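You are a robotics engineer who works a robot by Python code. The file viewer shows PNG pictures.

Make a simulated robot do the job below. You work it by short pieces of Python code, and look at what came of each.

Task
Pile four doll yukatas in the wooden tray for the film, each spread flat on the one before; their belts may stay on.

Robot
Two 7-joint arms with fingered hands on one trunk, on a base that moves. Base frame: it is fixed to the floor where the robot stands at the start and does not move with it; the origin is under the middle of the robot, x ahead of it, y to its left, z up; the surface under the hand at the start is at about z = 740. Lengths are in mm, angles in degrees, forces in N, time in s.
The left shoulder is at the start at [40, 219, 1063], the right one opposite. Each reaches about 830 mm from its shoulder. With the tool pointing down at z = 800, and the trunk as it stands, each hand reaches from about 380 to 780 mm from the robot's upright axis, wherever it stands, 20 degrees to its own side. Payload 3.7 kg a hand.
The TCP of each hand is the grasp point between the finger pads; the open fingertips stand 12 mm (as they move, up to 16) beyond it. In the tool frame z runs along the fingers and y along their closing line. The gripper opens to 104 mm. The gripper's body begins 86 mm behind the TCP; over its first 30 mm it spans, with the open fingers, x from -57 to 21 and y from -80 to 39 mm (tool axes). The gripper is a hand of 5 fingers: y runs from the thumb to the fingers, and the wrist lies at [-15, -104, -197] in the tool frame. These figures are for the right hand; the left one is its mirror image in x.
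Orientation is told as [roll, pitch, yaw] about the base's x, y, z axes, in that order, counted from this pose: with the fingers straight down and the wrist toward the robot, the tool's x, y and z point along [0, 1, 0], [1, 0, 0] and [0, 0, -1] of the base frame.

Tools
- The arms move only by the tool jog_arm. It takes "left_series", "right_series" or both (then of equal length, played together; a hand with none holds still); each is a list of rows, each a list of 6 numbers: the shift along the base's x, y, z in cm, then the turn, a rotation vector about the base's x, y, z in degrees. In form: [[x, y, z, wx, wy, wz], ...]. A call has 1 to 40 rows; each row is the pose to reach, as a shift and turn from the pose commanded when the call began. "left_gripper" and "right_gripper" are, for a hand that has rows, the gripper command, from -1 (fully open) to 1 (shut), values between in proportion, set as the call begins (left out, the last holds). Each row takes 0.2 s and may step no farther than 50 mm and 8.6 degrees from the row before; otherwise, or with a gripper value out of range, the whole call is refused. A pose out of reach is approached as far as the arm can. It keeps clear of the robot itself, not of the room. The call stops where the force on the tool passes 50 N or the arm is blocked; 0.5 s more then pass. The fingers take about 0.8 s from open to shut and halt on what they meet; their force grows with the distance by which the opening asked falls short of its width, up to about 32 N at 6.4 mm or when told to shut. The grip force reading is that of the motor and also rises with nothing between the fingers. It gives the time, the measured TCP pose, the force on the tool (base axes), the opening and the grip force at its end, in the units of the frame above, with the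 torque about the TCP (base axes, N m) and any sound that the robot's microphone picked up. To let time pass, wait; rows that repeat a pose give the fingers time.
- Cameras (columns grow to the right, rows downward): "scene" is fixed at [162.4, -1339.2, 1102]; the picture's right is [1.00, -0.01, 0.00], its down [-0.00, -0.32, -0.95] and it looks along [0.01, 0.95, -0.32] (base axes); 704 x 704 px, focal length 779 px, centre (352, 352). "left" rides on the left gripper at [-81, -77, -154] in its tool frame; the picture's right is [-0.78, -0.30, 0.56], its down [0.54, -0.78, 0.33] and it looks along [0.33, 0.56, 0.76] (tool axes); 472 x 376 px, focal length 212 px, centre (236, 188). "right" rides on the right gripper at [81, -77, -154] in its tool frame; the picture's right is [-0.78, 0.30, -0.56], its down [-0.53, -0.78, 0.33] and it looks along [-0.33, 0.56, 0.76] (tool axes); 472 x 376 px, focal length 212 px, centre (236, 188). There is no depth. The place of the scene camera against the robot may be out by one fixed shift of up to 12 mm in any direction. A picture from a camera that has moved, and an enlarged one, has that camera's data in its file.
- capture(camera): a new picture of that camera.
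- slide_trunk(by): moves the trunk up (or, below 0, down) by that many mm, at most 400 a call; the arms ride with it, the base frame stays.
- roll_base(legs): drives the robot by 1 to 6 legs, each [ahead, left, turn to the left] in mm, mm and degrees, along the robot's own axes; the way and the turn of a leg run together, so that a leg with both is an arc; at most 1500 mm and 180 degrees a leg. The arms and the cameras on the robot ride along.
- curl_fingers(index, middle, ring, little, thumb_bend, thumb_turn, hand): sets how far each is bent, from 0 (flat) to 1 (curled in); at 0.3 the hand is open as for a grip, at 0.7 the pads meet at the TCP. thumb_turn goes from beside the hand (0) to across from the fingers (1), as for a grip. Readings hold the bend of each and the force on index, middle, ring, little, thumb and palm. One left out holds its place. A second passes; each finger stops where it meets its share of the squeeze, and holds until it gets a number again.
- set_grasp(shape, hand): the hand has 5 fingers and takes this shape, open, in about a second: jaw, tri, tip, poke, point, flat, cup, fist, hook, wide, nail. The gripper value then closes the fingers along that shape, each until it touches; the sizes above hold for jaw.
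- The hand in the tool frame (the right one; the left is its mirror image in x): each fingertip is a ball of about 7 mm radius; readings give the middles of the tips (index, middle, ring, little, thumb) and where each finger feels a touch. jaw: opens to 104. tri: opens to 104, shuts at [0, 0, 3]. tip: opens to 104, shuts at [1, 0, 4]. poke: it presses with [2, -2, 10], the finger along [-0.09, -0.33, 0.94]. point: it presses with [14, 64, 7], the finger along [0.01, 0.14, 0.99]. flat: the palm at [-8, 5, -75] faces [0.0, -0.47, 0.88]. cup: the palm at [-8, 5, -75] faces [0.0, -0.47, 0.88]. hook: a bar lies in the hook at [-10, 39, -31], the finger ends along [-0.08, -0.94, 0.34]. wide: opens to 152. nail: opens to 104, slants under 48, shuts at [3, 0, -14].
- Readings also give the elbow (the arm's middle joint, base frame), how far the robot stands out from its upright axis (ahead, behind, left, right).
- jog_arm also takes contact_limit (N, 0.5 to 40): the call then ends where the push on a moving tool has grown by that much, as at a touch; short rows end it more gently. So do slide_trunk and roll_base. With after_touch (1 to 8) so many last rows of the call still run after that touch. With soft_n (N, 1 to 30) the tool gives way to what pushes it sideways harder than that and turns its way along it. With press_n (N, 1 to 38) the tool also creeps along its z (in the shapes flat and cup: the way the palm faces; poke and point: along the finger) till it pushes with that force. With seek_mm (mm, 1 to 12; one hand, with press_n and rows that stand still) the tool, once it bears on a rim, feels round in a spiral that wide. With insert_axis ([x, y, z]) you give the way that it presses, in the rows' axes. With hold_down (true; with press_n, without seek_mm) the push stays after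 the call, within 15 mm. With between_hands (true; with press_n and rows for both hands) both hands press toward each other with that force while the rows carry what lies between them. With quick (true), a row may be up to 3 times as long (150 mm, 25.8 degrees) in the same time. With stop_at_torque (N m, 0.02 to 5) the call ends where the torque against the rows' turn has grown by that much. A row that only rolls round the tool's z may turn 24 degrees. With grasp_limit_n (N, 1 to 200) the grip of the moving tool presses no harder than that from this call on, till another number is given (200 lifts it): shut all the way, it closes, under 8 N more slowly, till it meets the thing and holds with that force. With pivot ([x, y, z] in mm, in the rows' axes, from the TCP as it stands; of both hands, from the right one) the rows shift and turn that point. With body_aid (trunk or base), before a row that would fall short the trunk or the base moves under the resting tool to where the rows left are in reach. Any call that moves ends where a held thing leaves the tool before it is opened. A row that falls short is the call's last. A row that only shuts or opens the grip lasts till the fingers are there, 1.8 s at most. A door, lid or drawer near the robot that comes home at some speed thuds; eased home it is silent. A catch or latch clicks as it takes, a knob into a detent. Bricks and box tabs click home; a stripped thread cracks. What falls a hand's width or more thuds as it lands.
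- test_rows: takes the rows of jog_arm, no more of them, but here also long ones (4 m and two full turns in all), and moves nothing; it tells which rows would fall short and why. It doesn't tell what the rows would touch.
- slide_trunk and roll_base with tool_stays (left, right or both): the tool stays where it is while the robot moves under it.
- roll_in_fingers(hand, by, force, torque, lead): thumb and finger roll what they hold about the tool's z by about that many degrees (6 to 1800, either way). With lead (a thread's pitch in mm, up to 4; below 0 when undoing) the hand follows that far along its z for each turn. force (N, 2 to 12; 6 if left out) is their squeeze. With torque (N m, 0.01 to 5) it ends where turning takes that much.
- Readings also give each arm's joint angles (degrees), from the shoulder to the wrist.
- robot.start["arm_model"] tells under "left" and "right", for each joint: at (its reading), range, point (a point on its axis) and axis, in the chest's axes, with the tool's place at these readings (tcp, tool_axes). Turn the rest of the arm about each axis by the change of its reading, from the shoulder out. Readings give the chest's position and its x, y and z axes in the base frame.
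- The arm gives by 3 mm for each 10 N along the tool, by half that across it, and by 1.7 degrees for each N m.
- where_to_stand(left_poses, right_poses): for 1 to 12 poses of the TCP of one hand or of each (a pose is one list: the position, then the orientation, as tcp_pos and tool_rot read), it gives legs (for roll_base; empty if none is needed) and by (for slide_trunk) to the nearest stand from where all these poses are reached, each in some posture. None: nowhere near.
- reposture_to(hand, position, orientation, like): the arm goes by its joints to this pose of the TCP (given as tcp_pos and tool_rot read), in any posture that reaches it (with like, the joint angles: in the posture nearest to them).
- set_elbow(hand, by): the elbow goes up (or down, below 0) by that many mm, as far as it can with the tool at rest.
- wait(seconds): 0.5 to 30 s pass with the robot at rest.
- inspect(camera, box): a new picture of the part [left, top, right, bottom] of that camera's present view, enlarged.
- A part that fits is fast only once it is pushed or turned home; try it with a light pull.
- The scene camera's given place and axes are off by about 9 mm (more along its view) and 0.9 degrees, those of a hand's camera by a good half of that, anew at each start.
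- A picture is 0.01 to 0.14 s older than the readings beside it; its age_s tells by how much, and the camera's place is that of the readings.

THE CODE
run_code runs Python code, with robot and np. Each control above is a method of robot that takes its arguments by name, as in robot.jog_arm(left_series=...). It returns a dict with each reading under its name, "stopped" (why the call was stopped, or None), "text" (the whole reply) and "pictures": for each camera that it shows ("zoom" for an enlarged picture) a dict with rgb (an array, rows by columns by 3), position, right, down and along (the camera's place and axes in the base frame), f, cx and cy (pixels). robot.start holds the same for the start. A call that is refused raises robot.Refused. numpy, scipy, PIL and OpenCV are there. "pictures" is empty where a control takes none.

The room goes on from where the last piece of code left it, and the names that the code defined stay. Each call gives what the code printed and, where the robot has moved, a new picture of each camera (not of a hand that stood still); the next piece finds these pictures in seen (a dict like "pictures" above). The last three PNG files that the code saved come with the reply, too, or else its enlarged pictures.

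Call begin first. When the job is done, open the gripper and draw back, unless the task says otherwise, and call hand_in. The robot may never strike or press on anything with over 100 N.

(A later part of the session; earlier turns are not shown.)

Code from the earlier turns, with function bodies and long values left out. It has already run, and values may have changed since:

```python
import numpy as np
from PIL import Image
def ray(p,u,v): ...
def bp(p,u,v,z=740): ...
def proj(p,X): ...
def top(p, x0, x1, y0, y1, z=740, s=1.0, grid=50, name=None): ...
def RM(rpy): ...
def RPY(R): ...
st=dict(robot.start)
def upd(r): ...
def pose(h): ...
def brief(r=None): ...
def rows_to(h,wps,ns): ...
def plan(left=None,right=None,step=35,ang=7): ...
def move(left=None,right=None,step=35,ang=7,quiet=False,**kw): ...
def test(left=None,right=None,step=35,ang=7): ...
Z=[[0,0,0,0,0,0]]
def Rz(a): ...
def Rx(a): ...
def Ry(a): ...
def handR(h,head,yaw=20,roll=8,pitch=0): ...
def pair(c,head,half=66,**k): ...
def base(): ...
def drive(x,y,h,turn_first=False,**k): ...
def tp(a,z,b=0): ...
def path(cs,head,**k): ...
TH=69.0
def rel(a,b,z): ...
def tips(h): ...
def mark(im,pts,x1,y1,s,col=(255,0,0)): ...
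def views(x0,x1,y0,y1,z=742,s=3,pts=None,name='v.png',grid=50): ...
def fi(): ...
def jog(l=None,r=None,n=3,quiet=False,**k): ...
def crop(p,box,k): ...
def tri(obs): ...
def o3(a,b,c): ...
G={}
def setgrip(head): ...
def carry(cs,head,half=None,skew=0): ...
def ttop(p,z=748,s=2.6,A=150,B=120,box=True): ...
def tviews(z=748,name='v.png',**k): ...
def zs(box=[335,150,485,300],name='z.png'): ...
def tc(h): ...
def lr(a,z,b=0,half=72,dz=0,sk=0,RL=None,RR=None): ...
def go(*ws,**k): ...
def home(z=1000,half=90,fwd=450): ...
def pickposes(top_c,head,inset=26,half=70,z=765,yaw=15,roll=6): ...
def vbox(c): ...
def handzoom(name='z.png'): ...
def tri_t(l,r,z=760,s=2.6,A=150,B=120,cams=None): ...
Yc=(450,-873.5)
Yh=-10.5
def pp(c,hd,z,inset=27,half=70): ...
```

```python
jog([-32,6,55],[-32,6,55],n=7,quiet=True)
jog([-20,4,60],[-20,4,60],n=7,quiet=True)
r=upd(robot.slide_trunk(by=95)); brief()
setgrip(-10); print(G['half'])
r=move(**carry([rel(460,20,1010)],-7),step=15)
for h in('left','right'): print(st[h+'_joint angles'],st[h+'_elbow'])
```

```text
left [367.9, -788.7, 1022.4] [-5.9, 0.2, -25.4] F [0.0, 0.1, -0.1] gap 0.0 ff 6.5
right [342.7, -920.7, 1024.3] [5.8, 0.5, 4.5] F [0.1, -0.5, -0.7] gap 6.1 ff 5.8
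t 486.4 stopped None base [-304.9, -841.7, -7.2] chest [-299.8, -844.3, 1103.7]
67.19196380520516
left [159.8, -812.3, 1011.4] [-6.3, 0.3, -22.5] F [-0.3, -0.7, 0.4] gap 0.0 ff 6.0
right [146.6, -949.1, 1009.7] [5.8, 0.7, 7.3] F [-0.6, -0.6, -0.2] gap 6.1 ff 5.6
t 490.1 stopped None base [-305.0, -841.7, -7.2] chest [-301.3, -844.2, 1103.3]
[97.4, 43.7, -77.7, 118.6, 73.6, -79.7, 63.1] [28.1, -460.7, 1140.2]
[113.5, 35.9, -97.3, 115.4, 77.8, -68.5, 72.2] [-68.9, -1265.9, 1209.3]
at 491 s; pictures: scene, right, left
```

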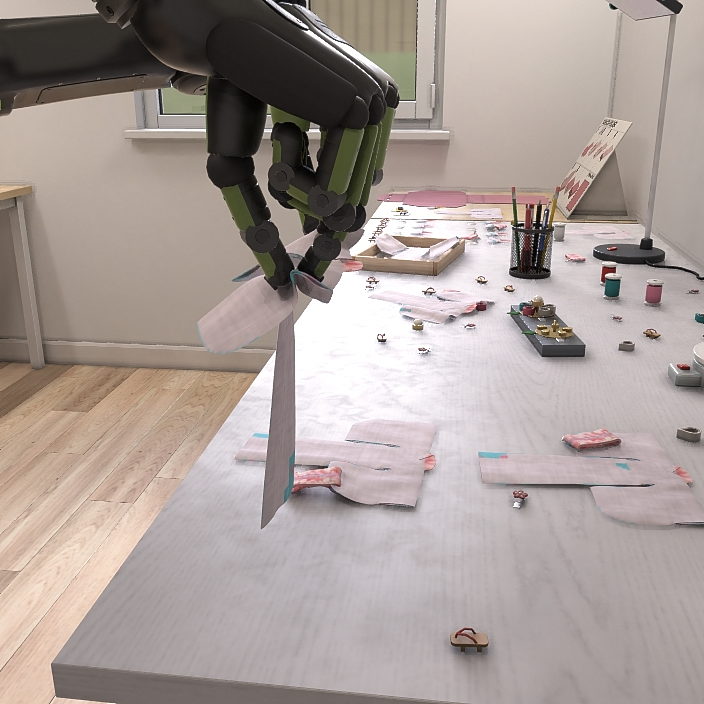

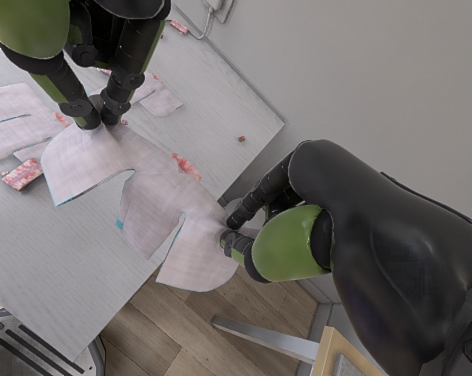

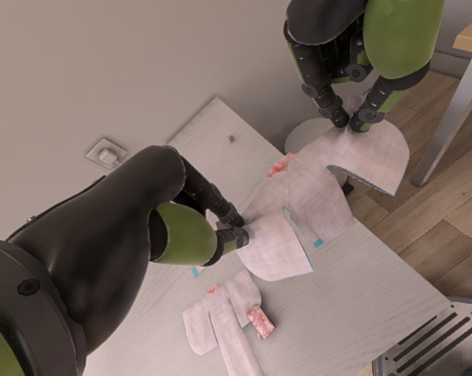

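```python
drive(-335,-830,-7)
drive(-290,-200,-7)
drive(-130,10,-7)
drive(-130,10,45)
drive(-75,25,45)
r=move(**carry([tp(-75,995)],TH,half=67),step=12,ang=3)
for h in('left','right'): print(st[h+'_joint angles'],st[h+'_elbow'])
r=move(**carry([tp(-75,958)],TH,half=67),step=10,ang=3)
tviews(775); zs();
```

```text
left [129.0, -801.5, 1012.8] [-6.2, 0.2, -22.4] F [-0.2, -0.9, 0.2] gap 0.0 ff 5.8
right [116.0, -934.4, 1009.3] [5.8, 0.2, 7.4] F [-1.0, 0.4, 0.1] gap 6.1 ff 6.1
t 492.5 stopped None base [-332.6, -830.6, -7.0] chest [-333.5, -833.5, 1105.6]
left [175.8, -168.1, 1011.8] [-6.0, 0.4, -22.7] F [-0.2, 0.5, -1.3] gap 0.0 ff 5.8
right [162.1, -301.3, 1009.5] [5.9, 0.2, 7.3] F [-0.5, 0.7, -0.2] gap 6.1 ff 6.1
t 496.7 stopped None base [-288.6, -193.6, -7.1] chest [-285.7, -195.8, 1105.2]
left [336.5, 39.3, 1011.8] [-6.1, 0.4, -22.6] F [0.1, 0.7, 0.5] gap 0.0 ff 6.4
right [324.2, -96.6, 1009.3] [5.8, 0.4, 7.3] F [-0.3, 0.1, 0.1] gap 6.1 ff 5.8
t 499.4 stopped None base [-128.6, 5.9, -7.5] chest [-124.6, 6.4, 1105.0]
left [131.6, 395.0, 1011.1] [-6.1, 0.2, 29.4] F [0.0, -0.4, -0.4] gap 0.0 ff 6.1
right [229.4, 301.5, 1009.1] [5.9, 0.3, 59.3] F [-0.1, 0.8, -0.3] gap 6.1 ff 6.2
t 502.8 stopped None base [-127.2, 14.7, 44.9] chest [-128.1, 13.0, 1104.1]
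left [184.7, 404.0, 1011.6] [-6.1, 0.3, 29.4] F [0.6, -1.5, -0.4] gap 0.0 ff 6.2
right [282.2, 310.2, 1009.1] [5.9, 0.3, 59.3] F [0.2, 0.1, -0.2] gap 6.1 ff 5.8
t 504.7 stopped None base [-76.8, 17.5, 44.6] chest [-75.0, 20.4, 1104.8]
left [228.7, 286.7, 994.3] [-6.0, 0.1, 53.5] F [0.8, 0.4, 0.3] gap 0.0 ff 6.2
right [353.8, 239.8, 994.0] [6.1, 0.5, 83.2] F [0.9, -0.5, -0.2] gap 6.1 ff 6.5
t 508.5 stopped None base [-77.0, 17.4, 44.7] chest [-74.9, 20.7, 1105.0]
[102.0, 15.4, -84.1, 118.2, 67.7, -100.6, 110.2] [-32.7, 463.9, 1172.9]
[107.7, 55.8, -95.3, 112.9, 95.1, -58.5, 22.6] [412.1, -153.0, 1161.2]
left [223.1, 289.1, 959.2] [-5.6, 0.6, 53.6] F [-0.4, 0.4, -0.3] gap 0.0 ff 6.2
right [350.4, 241.4, 959.4] [5.7, 0.6, 83.8] F [0.0, -0.8, 0.0] gap 6.1 ff 6.0
t 510.3 stopped None base [-77.0, 17.5, 44.7] chest [-74.7, 19.8, 1108.0]
at 511 s; pictures: scene, right, left, v.png, z.png
```

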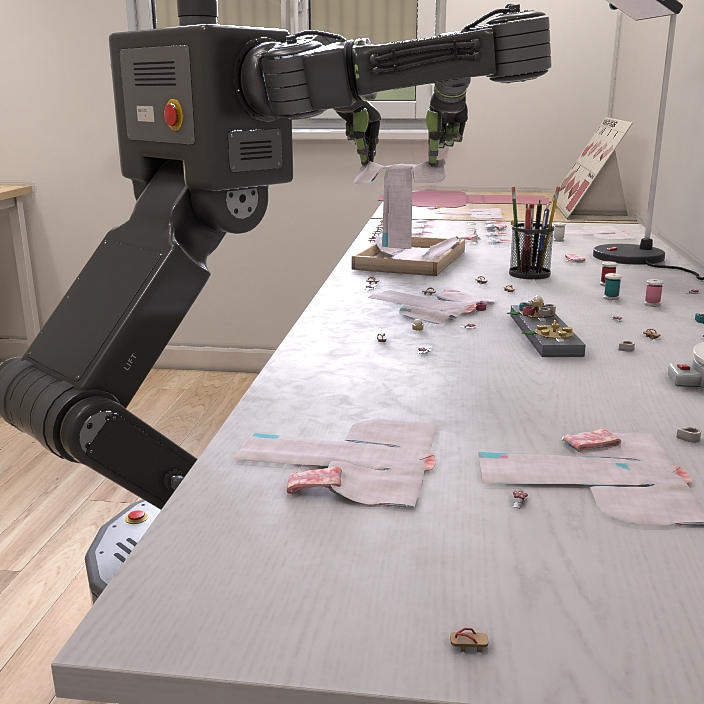

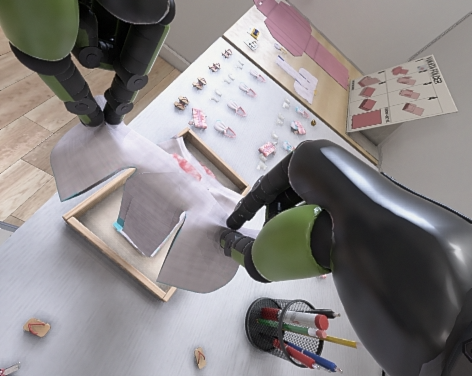

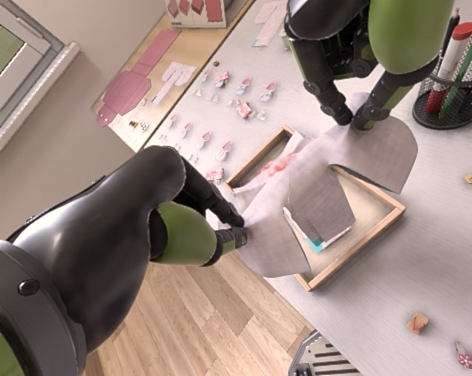

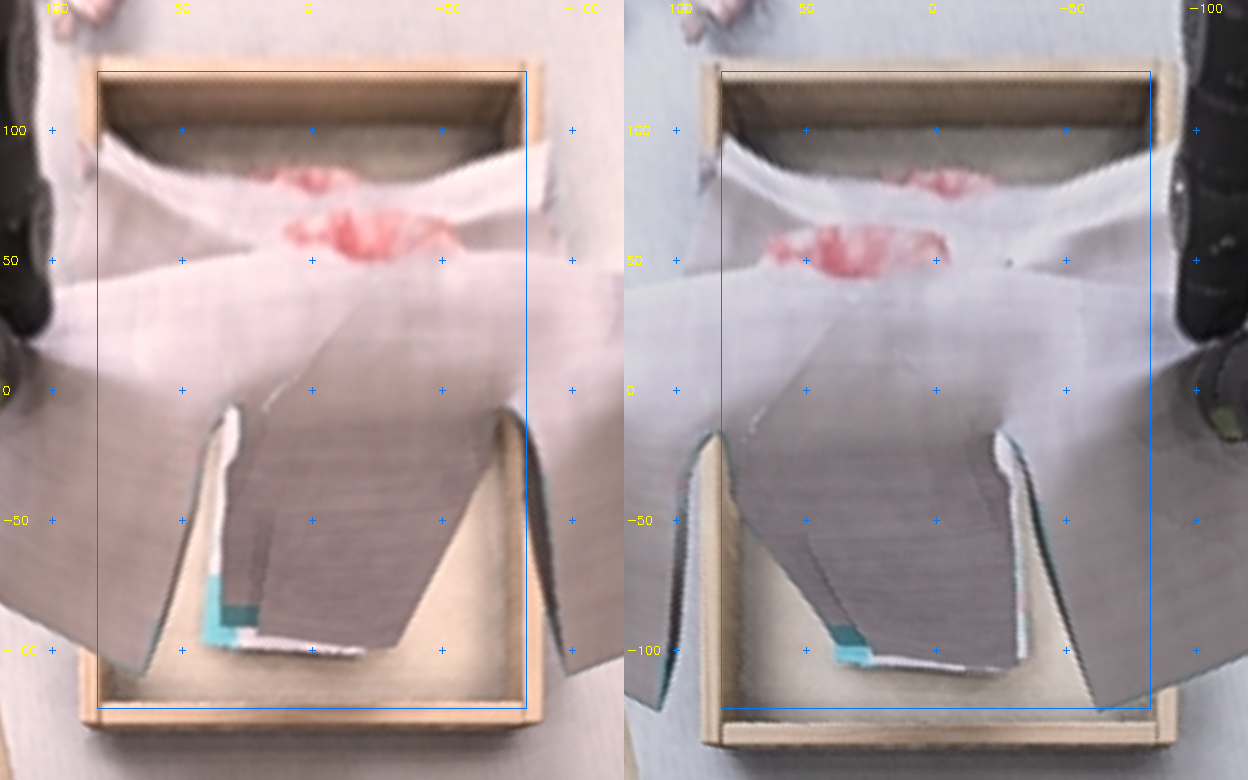

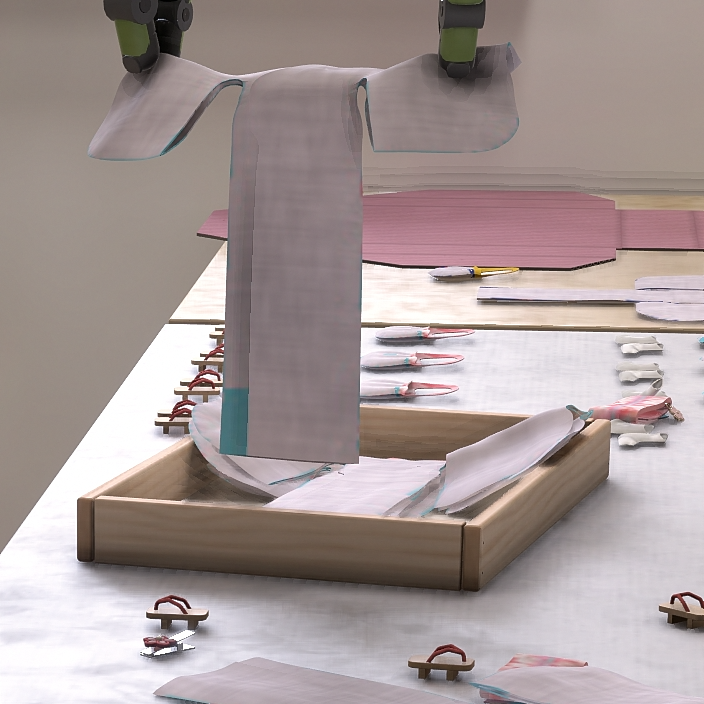

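```python
H2=67.5
go(lr(-76,940,1,H2),lr(-75,924,1,H2),lr(-54,911,1,H2),lr(-22,886,0,H2),lr(10,855,-1,H2),lr(37,828,-2,H2),step=8,quiet=True)
go(lr(53,814,-2,H2),lr(62,806,-2,H2),step=5,contact_limit=4)
print(tc('left'),tc('right'))
tviews(770); zs([340,170,480,290]);
```

```text
left [278.9, 415.4, 808.9] [-5.8, 0.1, 53.6] F [0.7, 0.4, 0.5] gap 0.0 ff 6.2
right [401.5, 367.0, 805.2] [5.6, 0.5, 83.7] F [-0.3, -0.3, 0.2] gap 6.1 ff 6.0
t 519.1 stopped None base [-77.0, 17.5, 44.7] chest [-74.5, 21.9, 1113.6]
[ 62.7  63.8 808.9] [ 61.4 -68.  805.2]
at 519 s; pictures: scene, right, left, v.png, z.png
```

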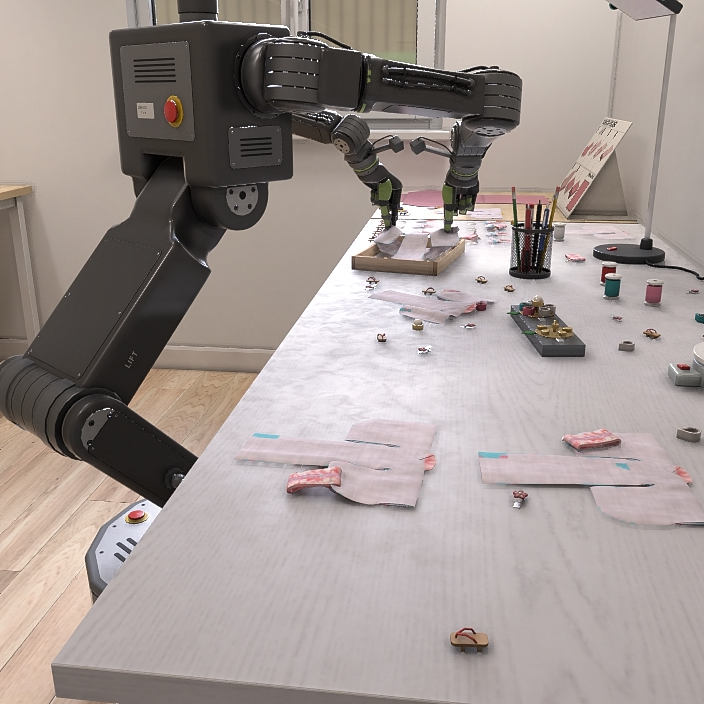

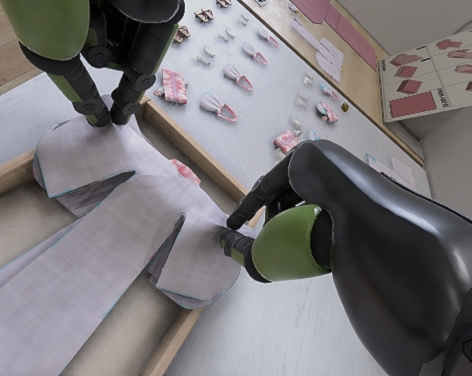

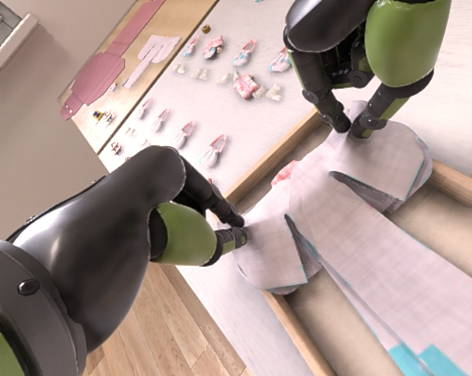

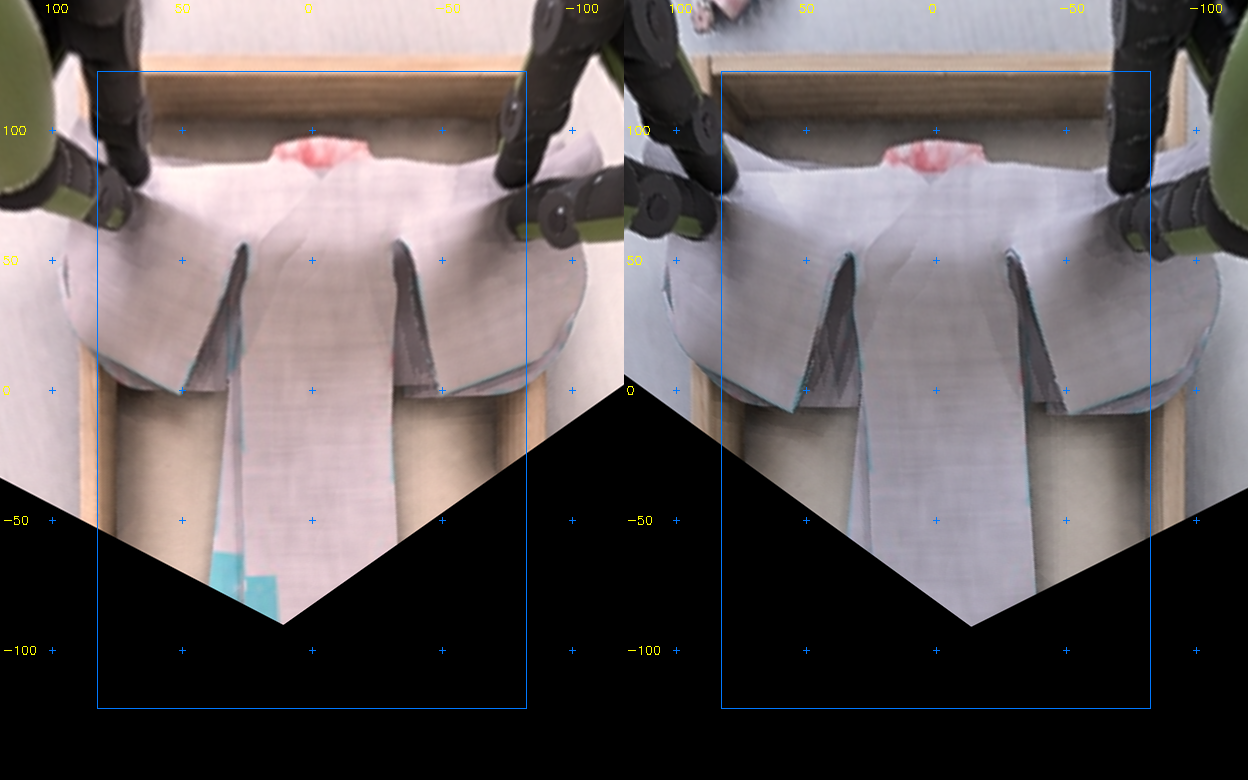

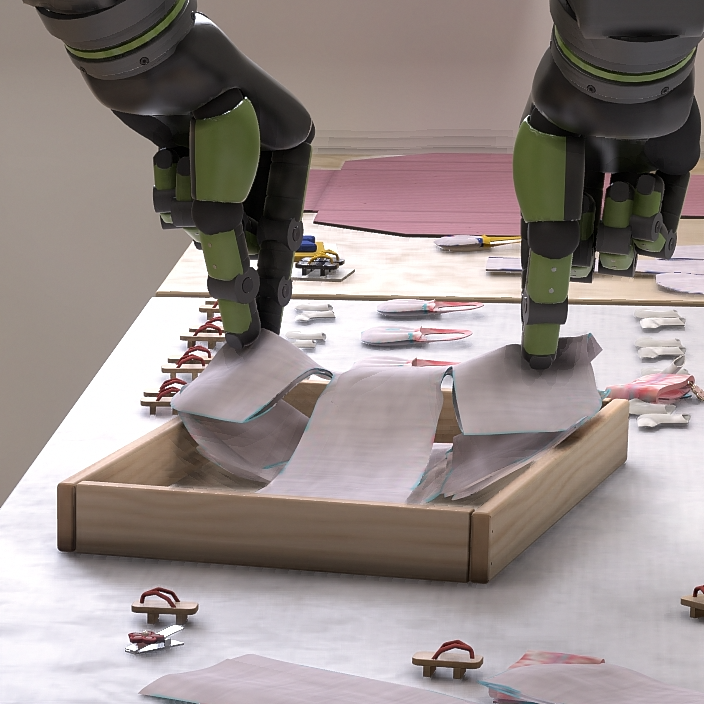

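```python
go(lr(66,799,0,67.5),step=3,contact_limit=3)
r=upd(robot.jog_arm(left_series=Z*7,right_series=Z*7,left_gripper=0.15,right_gripper=0.15)); brief()
jog([0,0,25],[0,0,25],n=5,quiet=True)
go(lr(30,875,0,90),step=15)
tviews(760); zs([340,190,480,290]);
```

```text
left [276.1, 419.3, 797.8] [-5.8, 0.1, 53.6] F [0.4, 0.0, -0.9] gap 0.0 ff 5.8
right [402.6, 371.0, 799.9] [5.6, 0.6, 83.7] F [0.0, 0.3, 0.3] gap 6.1 ff 5.8
t 521.0 stopped None base [-77.0, 17.5, 44.7] chest [-74.5, 21.9, 1113.6]
left [276.0, 419.3, 797.7] [-5.8, 0.2, 53.6] F [-0.4, 0.9, 0.1] gap 45.2 ff 0.1
right [402.6, 371.0, 800.0] [5.6, 0.6, 83.7] F [-0.2, -0.2, -0.9] gap 43.3 ff 0.1
t 523.5 stopped None base [-77.0, 17.5, 44.7] chest [-74.5, 21.9, 1113.6]
left [241.0, 395.3, 874.2] [-5.8, 0.3, 53.7] F [-0.2, -0.6, -0.4] gap 45.2 ff 0.0
right [411.2, 327.8, 872.3] [5.5, 0.4, 83.6] F [0.4, -0.1, -0.1] gap 43.3 ff 0.1
t 526.5 stopped None base [-77.0, 17.4, 44.7] chest [-75.1, 20.5, 1107.3]
at 526 s; pictures: scene, right, left, v.png, z.png
```

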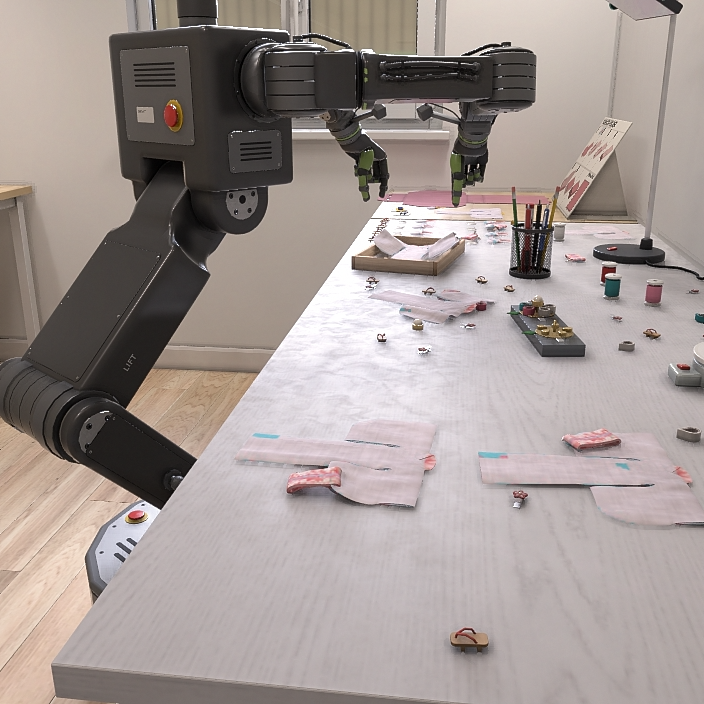

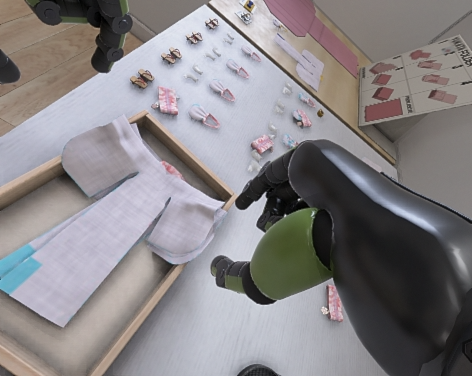

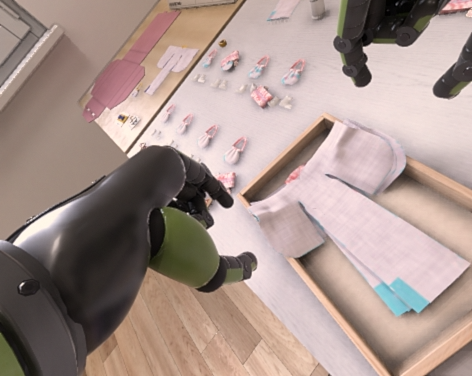

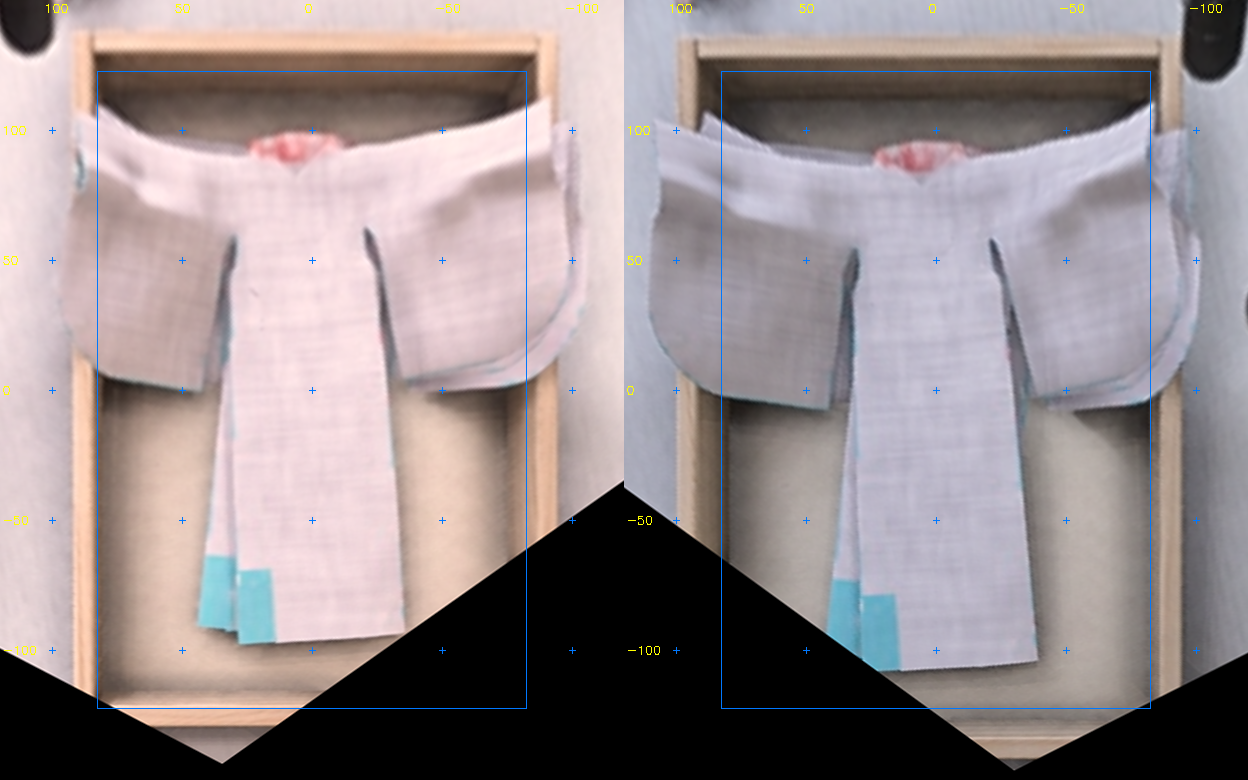

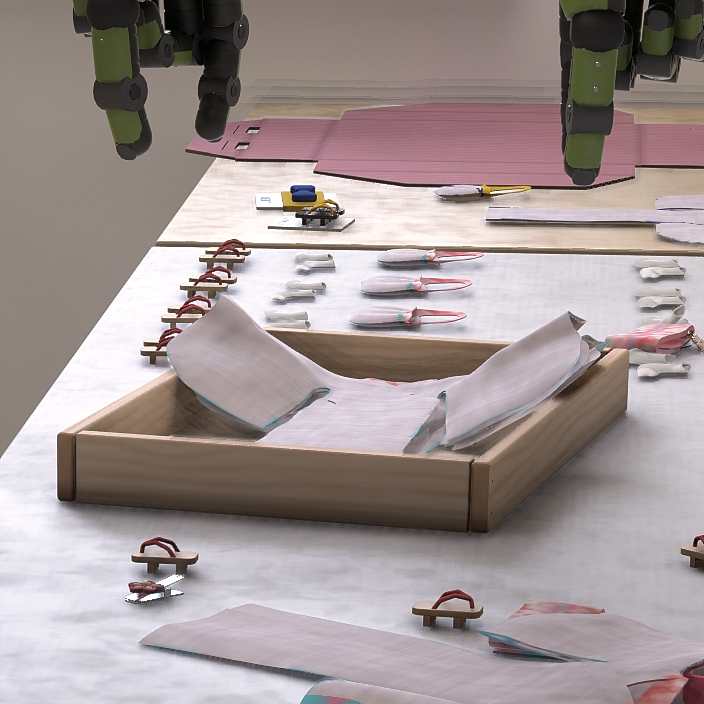

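```python
RL=handR('left',TH,yaw=8,roll=5);RR=handR('right',TH,yaw=8,roll=5)
r=move(left=(tp(72,835,82),RL),right=(tp(76,835,-76),RR),step=12,ang=3,left_gripper=1,right_gripper=1,grasp_limit_n=6)
r=upd(robot.jog_arm(left_series=Z*5,right_series=Z*5))
r=move(left=(tp(72,797,82),RL),right=(tp(76,797,-77),RR),step=3,contact_limit=2)
tviews(780,name='v0.png')
r=move(left=(tp(72,786,84),RL),right=(tp(76,786,-81),RR),step=1.5,contact_limit=2)
tviews(775); zs([340,190,480,290]);
```

```text
left [265.1, 429.6, 834.2] [-4.9, -0.2, 60.9] F [0.3, -0.1, 0.3] gap 0.0 ff 5.4
right [413.6, 378.9, 838.8] [5.3, 0.3, 77.0] F [0.5, 0.1, 0.0] gap 0.0 ff 2.0
t 528.2 stopped None base [-77.0, 17.5, 44.7] chest [-73.9, 20.7, 1106.2]
left [265.6, 432.0, 797.8] [-5.0, 0.2, 61.0] F [-0.7, 0.1, 0.2] gap 0.0 ff 5.7
right [415.1, 377.9, 795.9] [4.7, 0.1, 77.1] F [0.1, 0.2, 0.2] gap 0.0 ff 5.8
t 533.5 stopped None base [-77.0, 17.5, 44.7] chest [-74.9, 22.3, 1108.9]
left [262.5, 431.6, 787.1] [-5.0, 0.2, 61.0] F [0.6, 0.0, -0.3] gap 0.0 ff 5.9
right [419.1, 375.3, 786.4] [5.0, -0.3, 77.1] F [0.0, -0.2, 0.0] gap 0.0 ff 6.3
t 538.2 stopped None base [-77.0, 17.4, 44.7] chest [-75.0, 22.2, 1108.9]
at 538 s; pictures: scene, right, left, v0.png, v.png, z.png
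```

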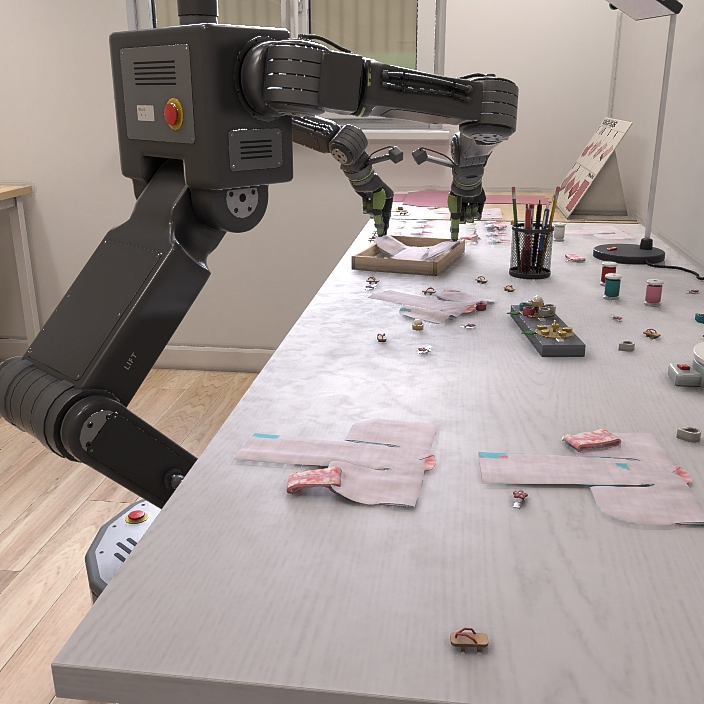

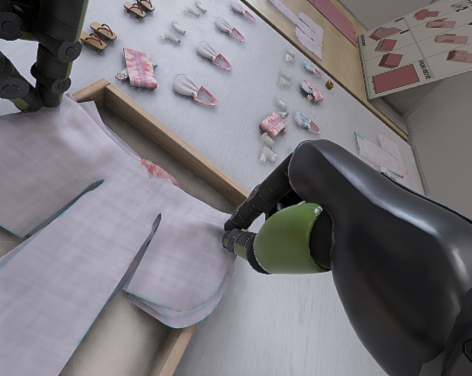

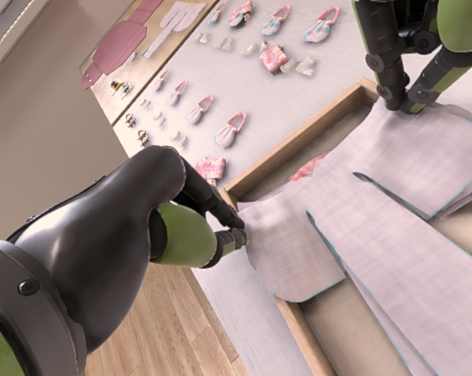

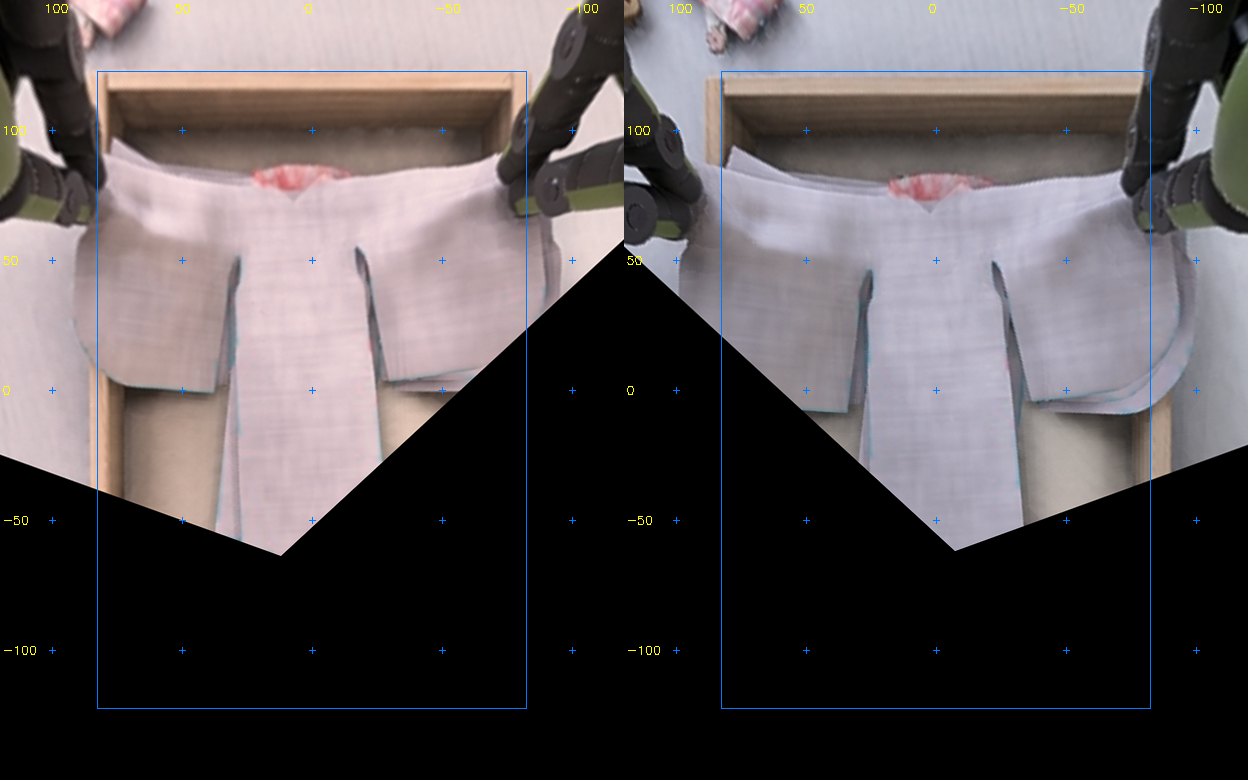

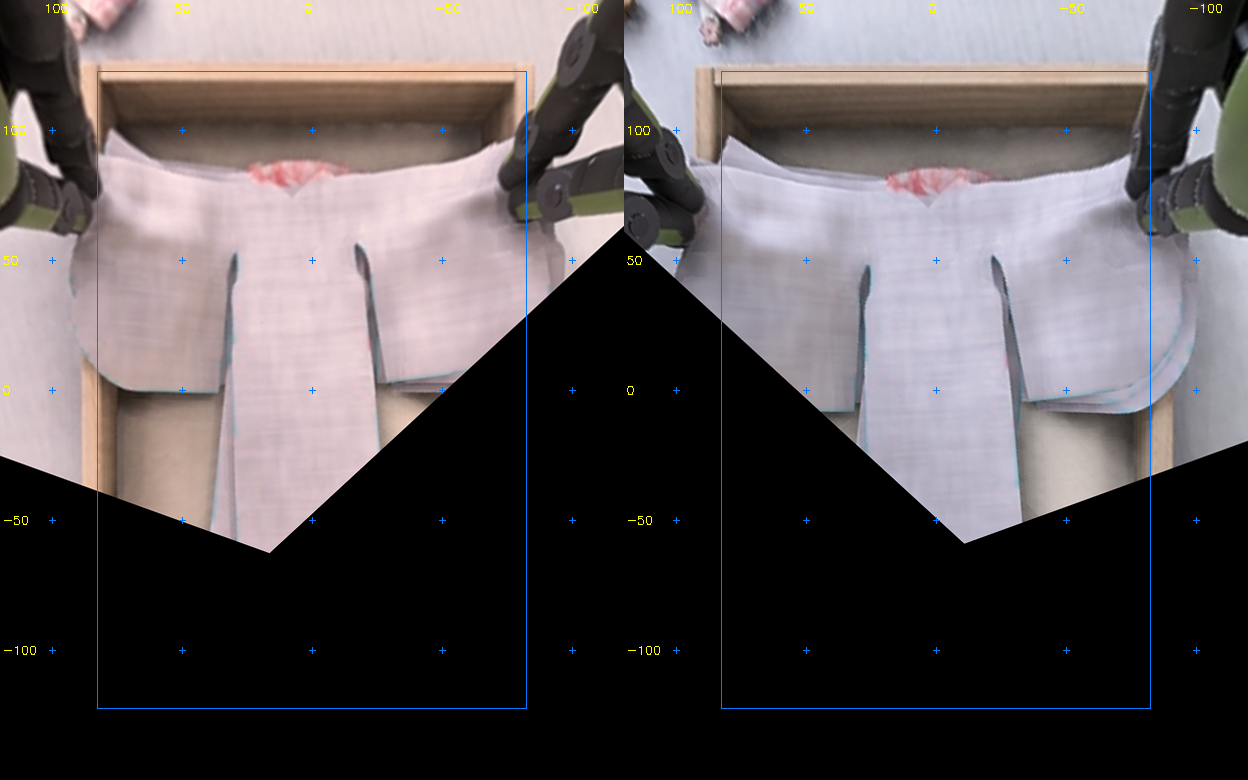

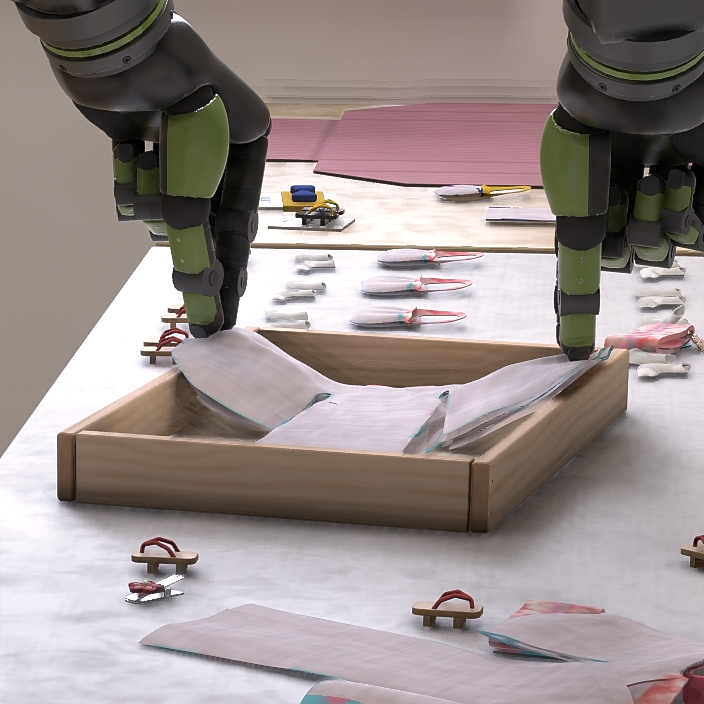

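```python
r=move(left=(tp(72,782,85),RL),right=(tp(76,782,-84),RR),step=1,contact_limit=2)
print(tc('left'),tc('right'))
r=upd(robot.wait(seconds=10)); brief()
zs([340,190,480,290],name='z0.png');
jog([0,0,25],[0,0,25],n=10,quiet=True)
go(lr(30,875,0,90,RL=handR('left',TH),RR=handR('right',TH)),step=15,ang=4)
tviews(760); zs([340,190,480,290]);
```

```text
left [264.0, 429.9, 782.7] [-5.0, 0.2, 61.0] F [-0.3, 0.4, 1.4] gap 0.0 ff 6.7
right [419.6, 374.9, 784.6] [5.0, -0.3, 77.1] F [-1.5, 0.3, 1.5] gap 0.0 ff 5.7
t 540.1 stopped stopped in row 6 (right hand): the force on the tool changed by as much as was asked; the commanded pose now lies on the row's line, as far along as the tool got base [-77.0, 17.5, 44.7] chest [-75.3, 22.1, 1108.9]
[ 70.9  82.9 782.7] [ 75.3 -82.1 784.6]
left [264.0, 430.0, 782.8] [-5.0, 0.2, 61.0] F [-0.1, -0.2, -0.8] gap 0.0 ff 6.4
right [419.7, 374.9, 784.6] [5.0, -0.3, 77.1] F [-1.1, 1.0, 1.8] gap 0.0 ff 6.1
t 550.1 stopped None base [-77.0, 17.5, 44.7] chest [-75.3, 22.1, 1108.9]
left [241.4, 395.4, 875.5] [-8.0, -0.2, 49.2] F [0.5, -0.4, 0.1] gap 0.0 ff 5.8
right [411.3, 332.6, 872.5] [8.0, 0.2, 88.9] F [0.2, -0.1, -0.2] gap 0.0 ff 5.7
t 554.5 stopped None base [-77.0, 17.4, 44.7] chest [-74.8, 21.5, 1111.3]
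at 558 s; pictures: scene, right, left, z0.png, v.png, z.png
```

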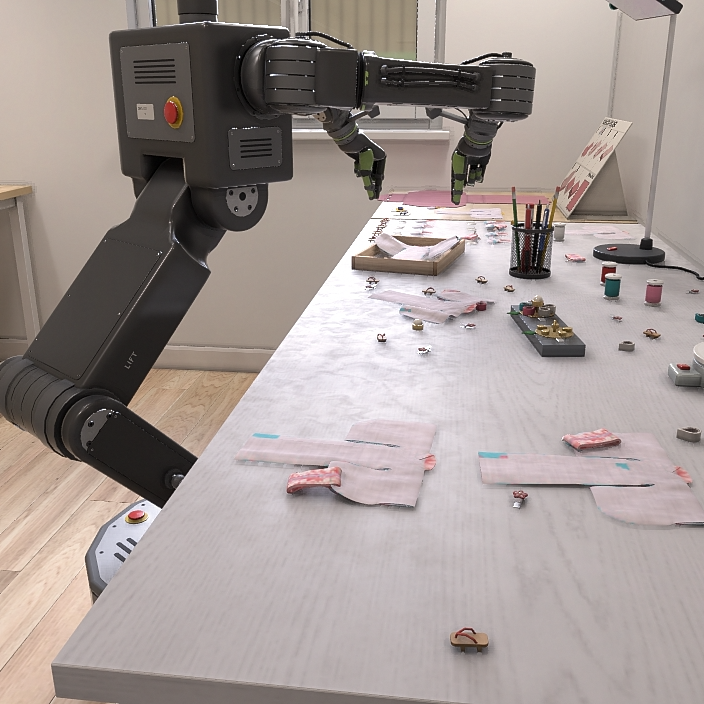

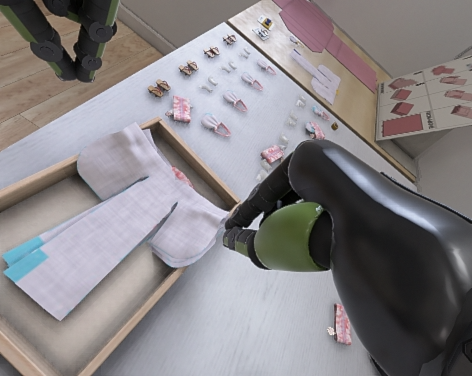

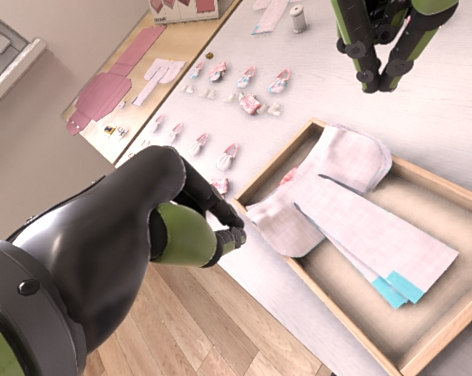

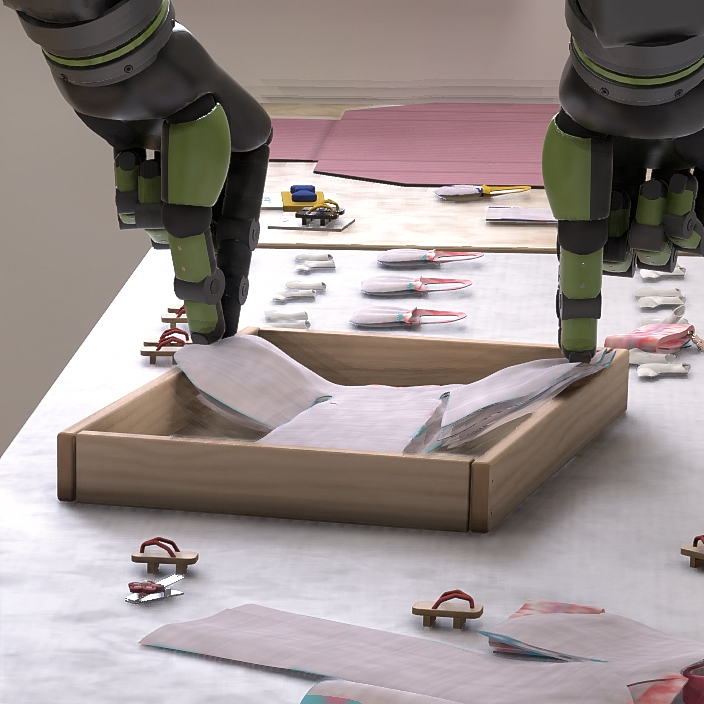

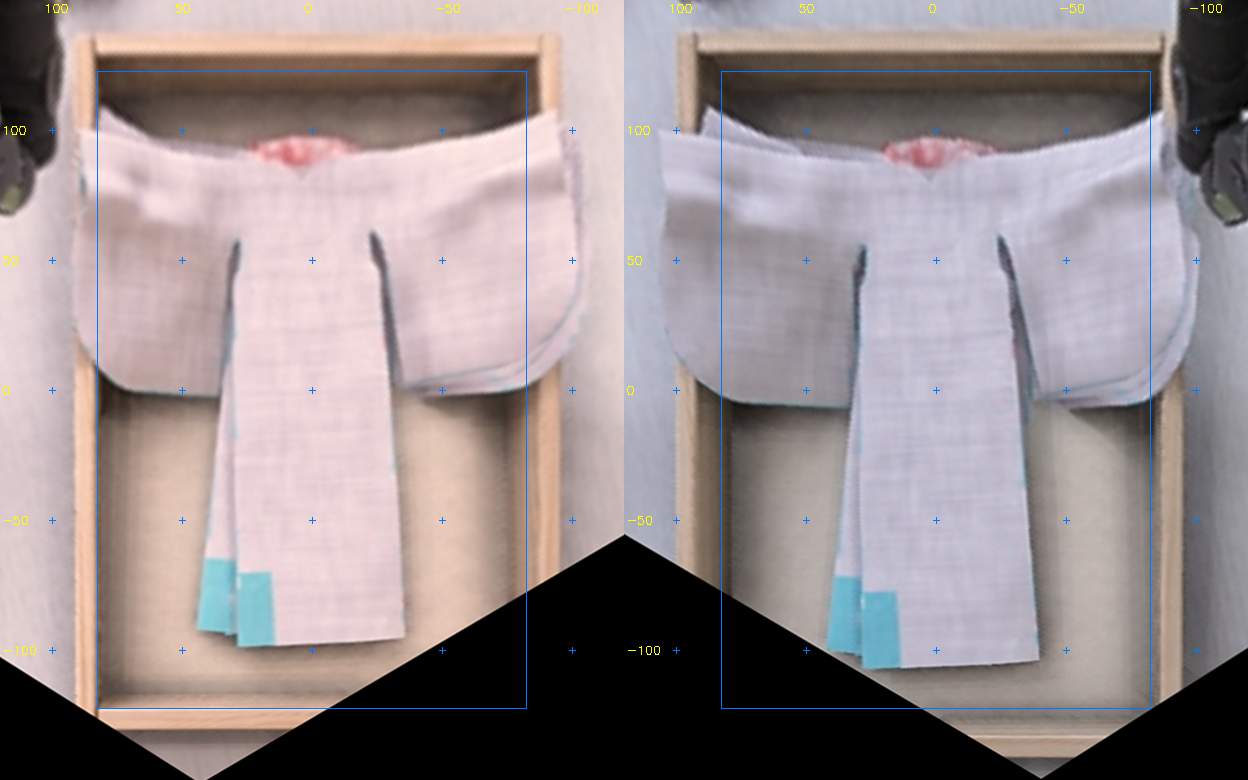

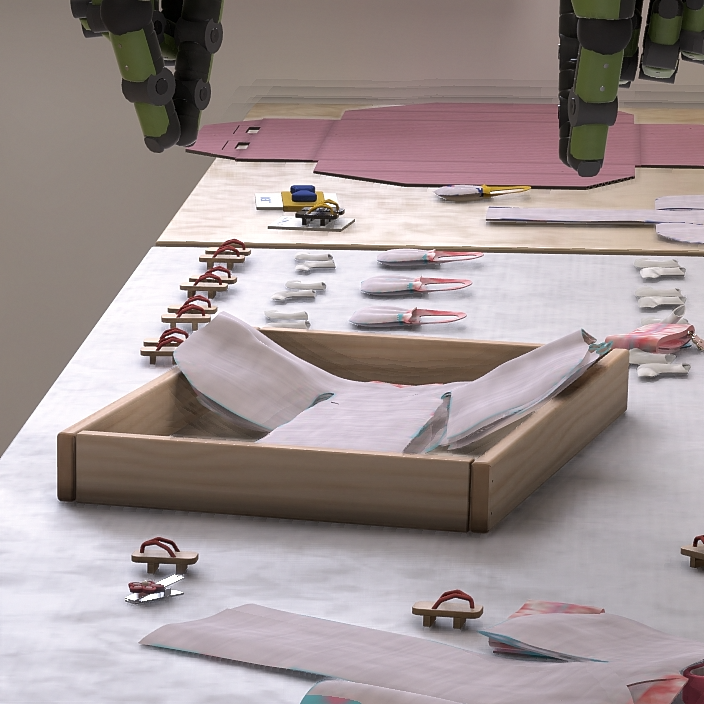

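```python
go(lr(70,990,0,110),step=25,left_gripper=-0.2,right_gripper=-0.2)
a=robot.inspect(camera='left',box=[220,100,440,290])['pictures']['zoom']
b=robot.inspect(camera='right',box=[30,120,250,330])['pictures']['zoom']
Image.fromarray(np.hstack([ttop(a,760),ttop(b,760)])).save('v.png')
zs([365,220,475,280]);
```

```text
left [237.9, 439.5, 989.9] [-8.0, -0.2, 49.2] F [0.3, -0.2, -0.3] gap 64.1 ff 0.1
right [444.1, 358.6, 992.7] [8.1, 0.3, 88.7] F [-0.5, -0.4, 0.2] gap 62.0 ff 0.1
t 561.3 stopped None base [-77.0, 17.4, 44.7] chest [-75.0, 22.0, 1111.6]
at 561 s; pictures: scene, right, left, v.png, z.png
```

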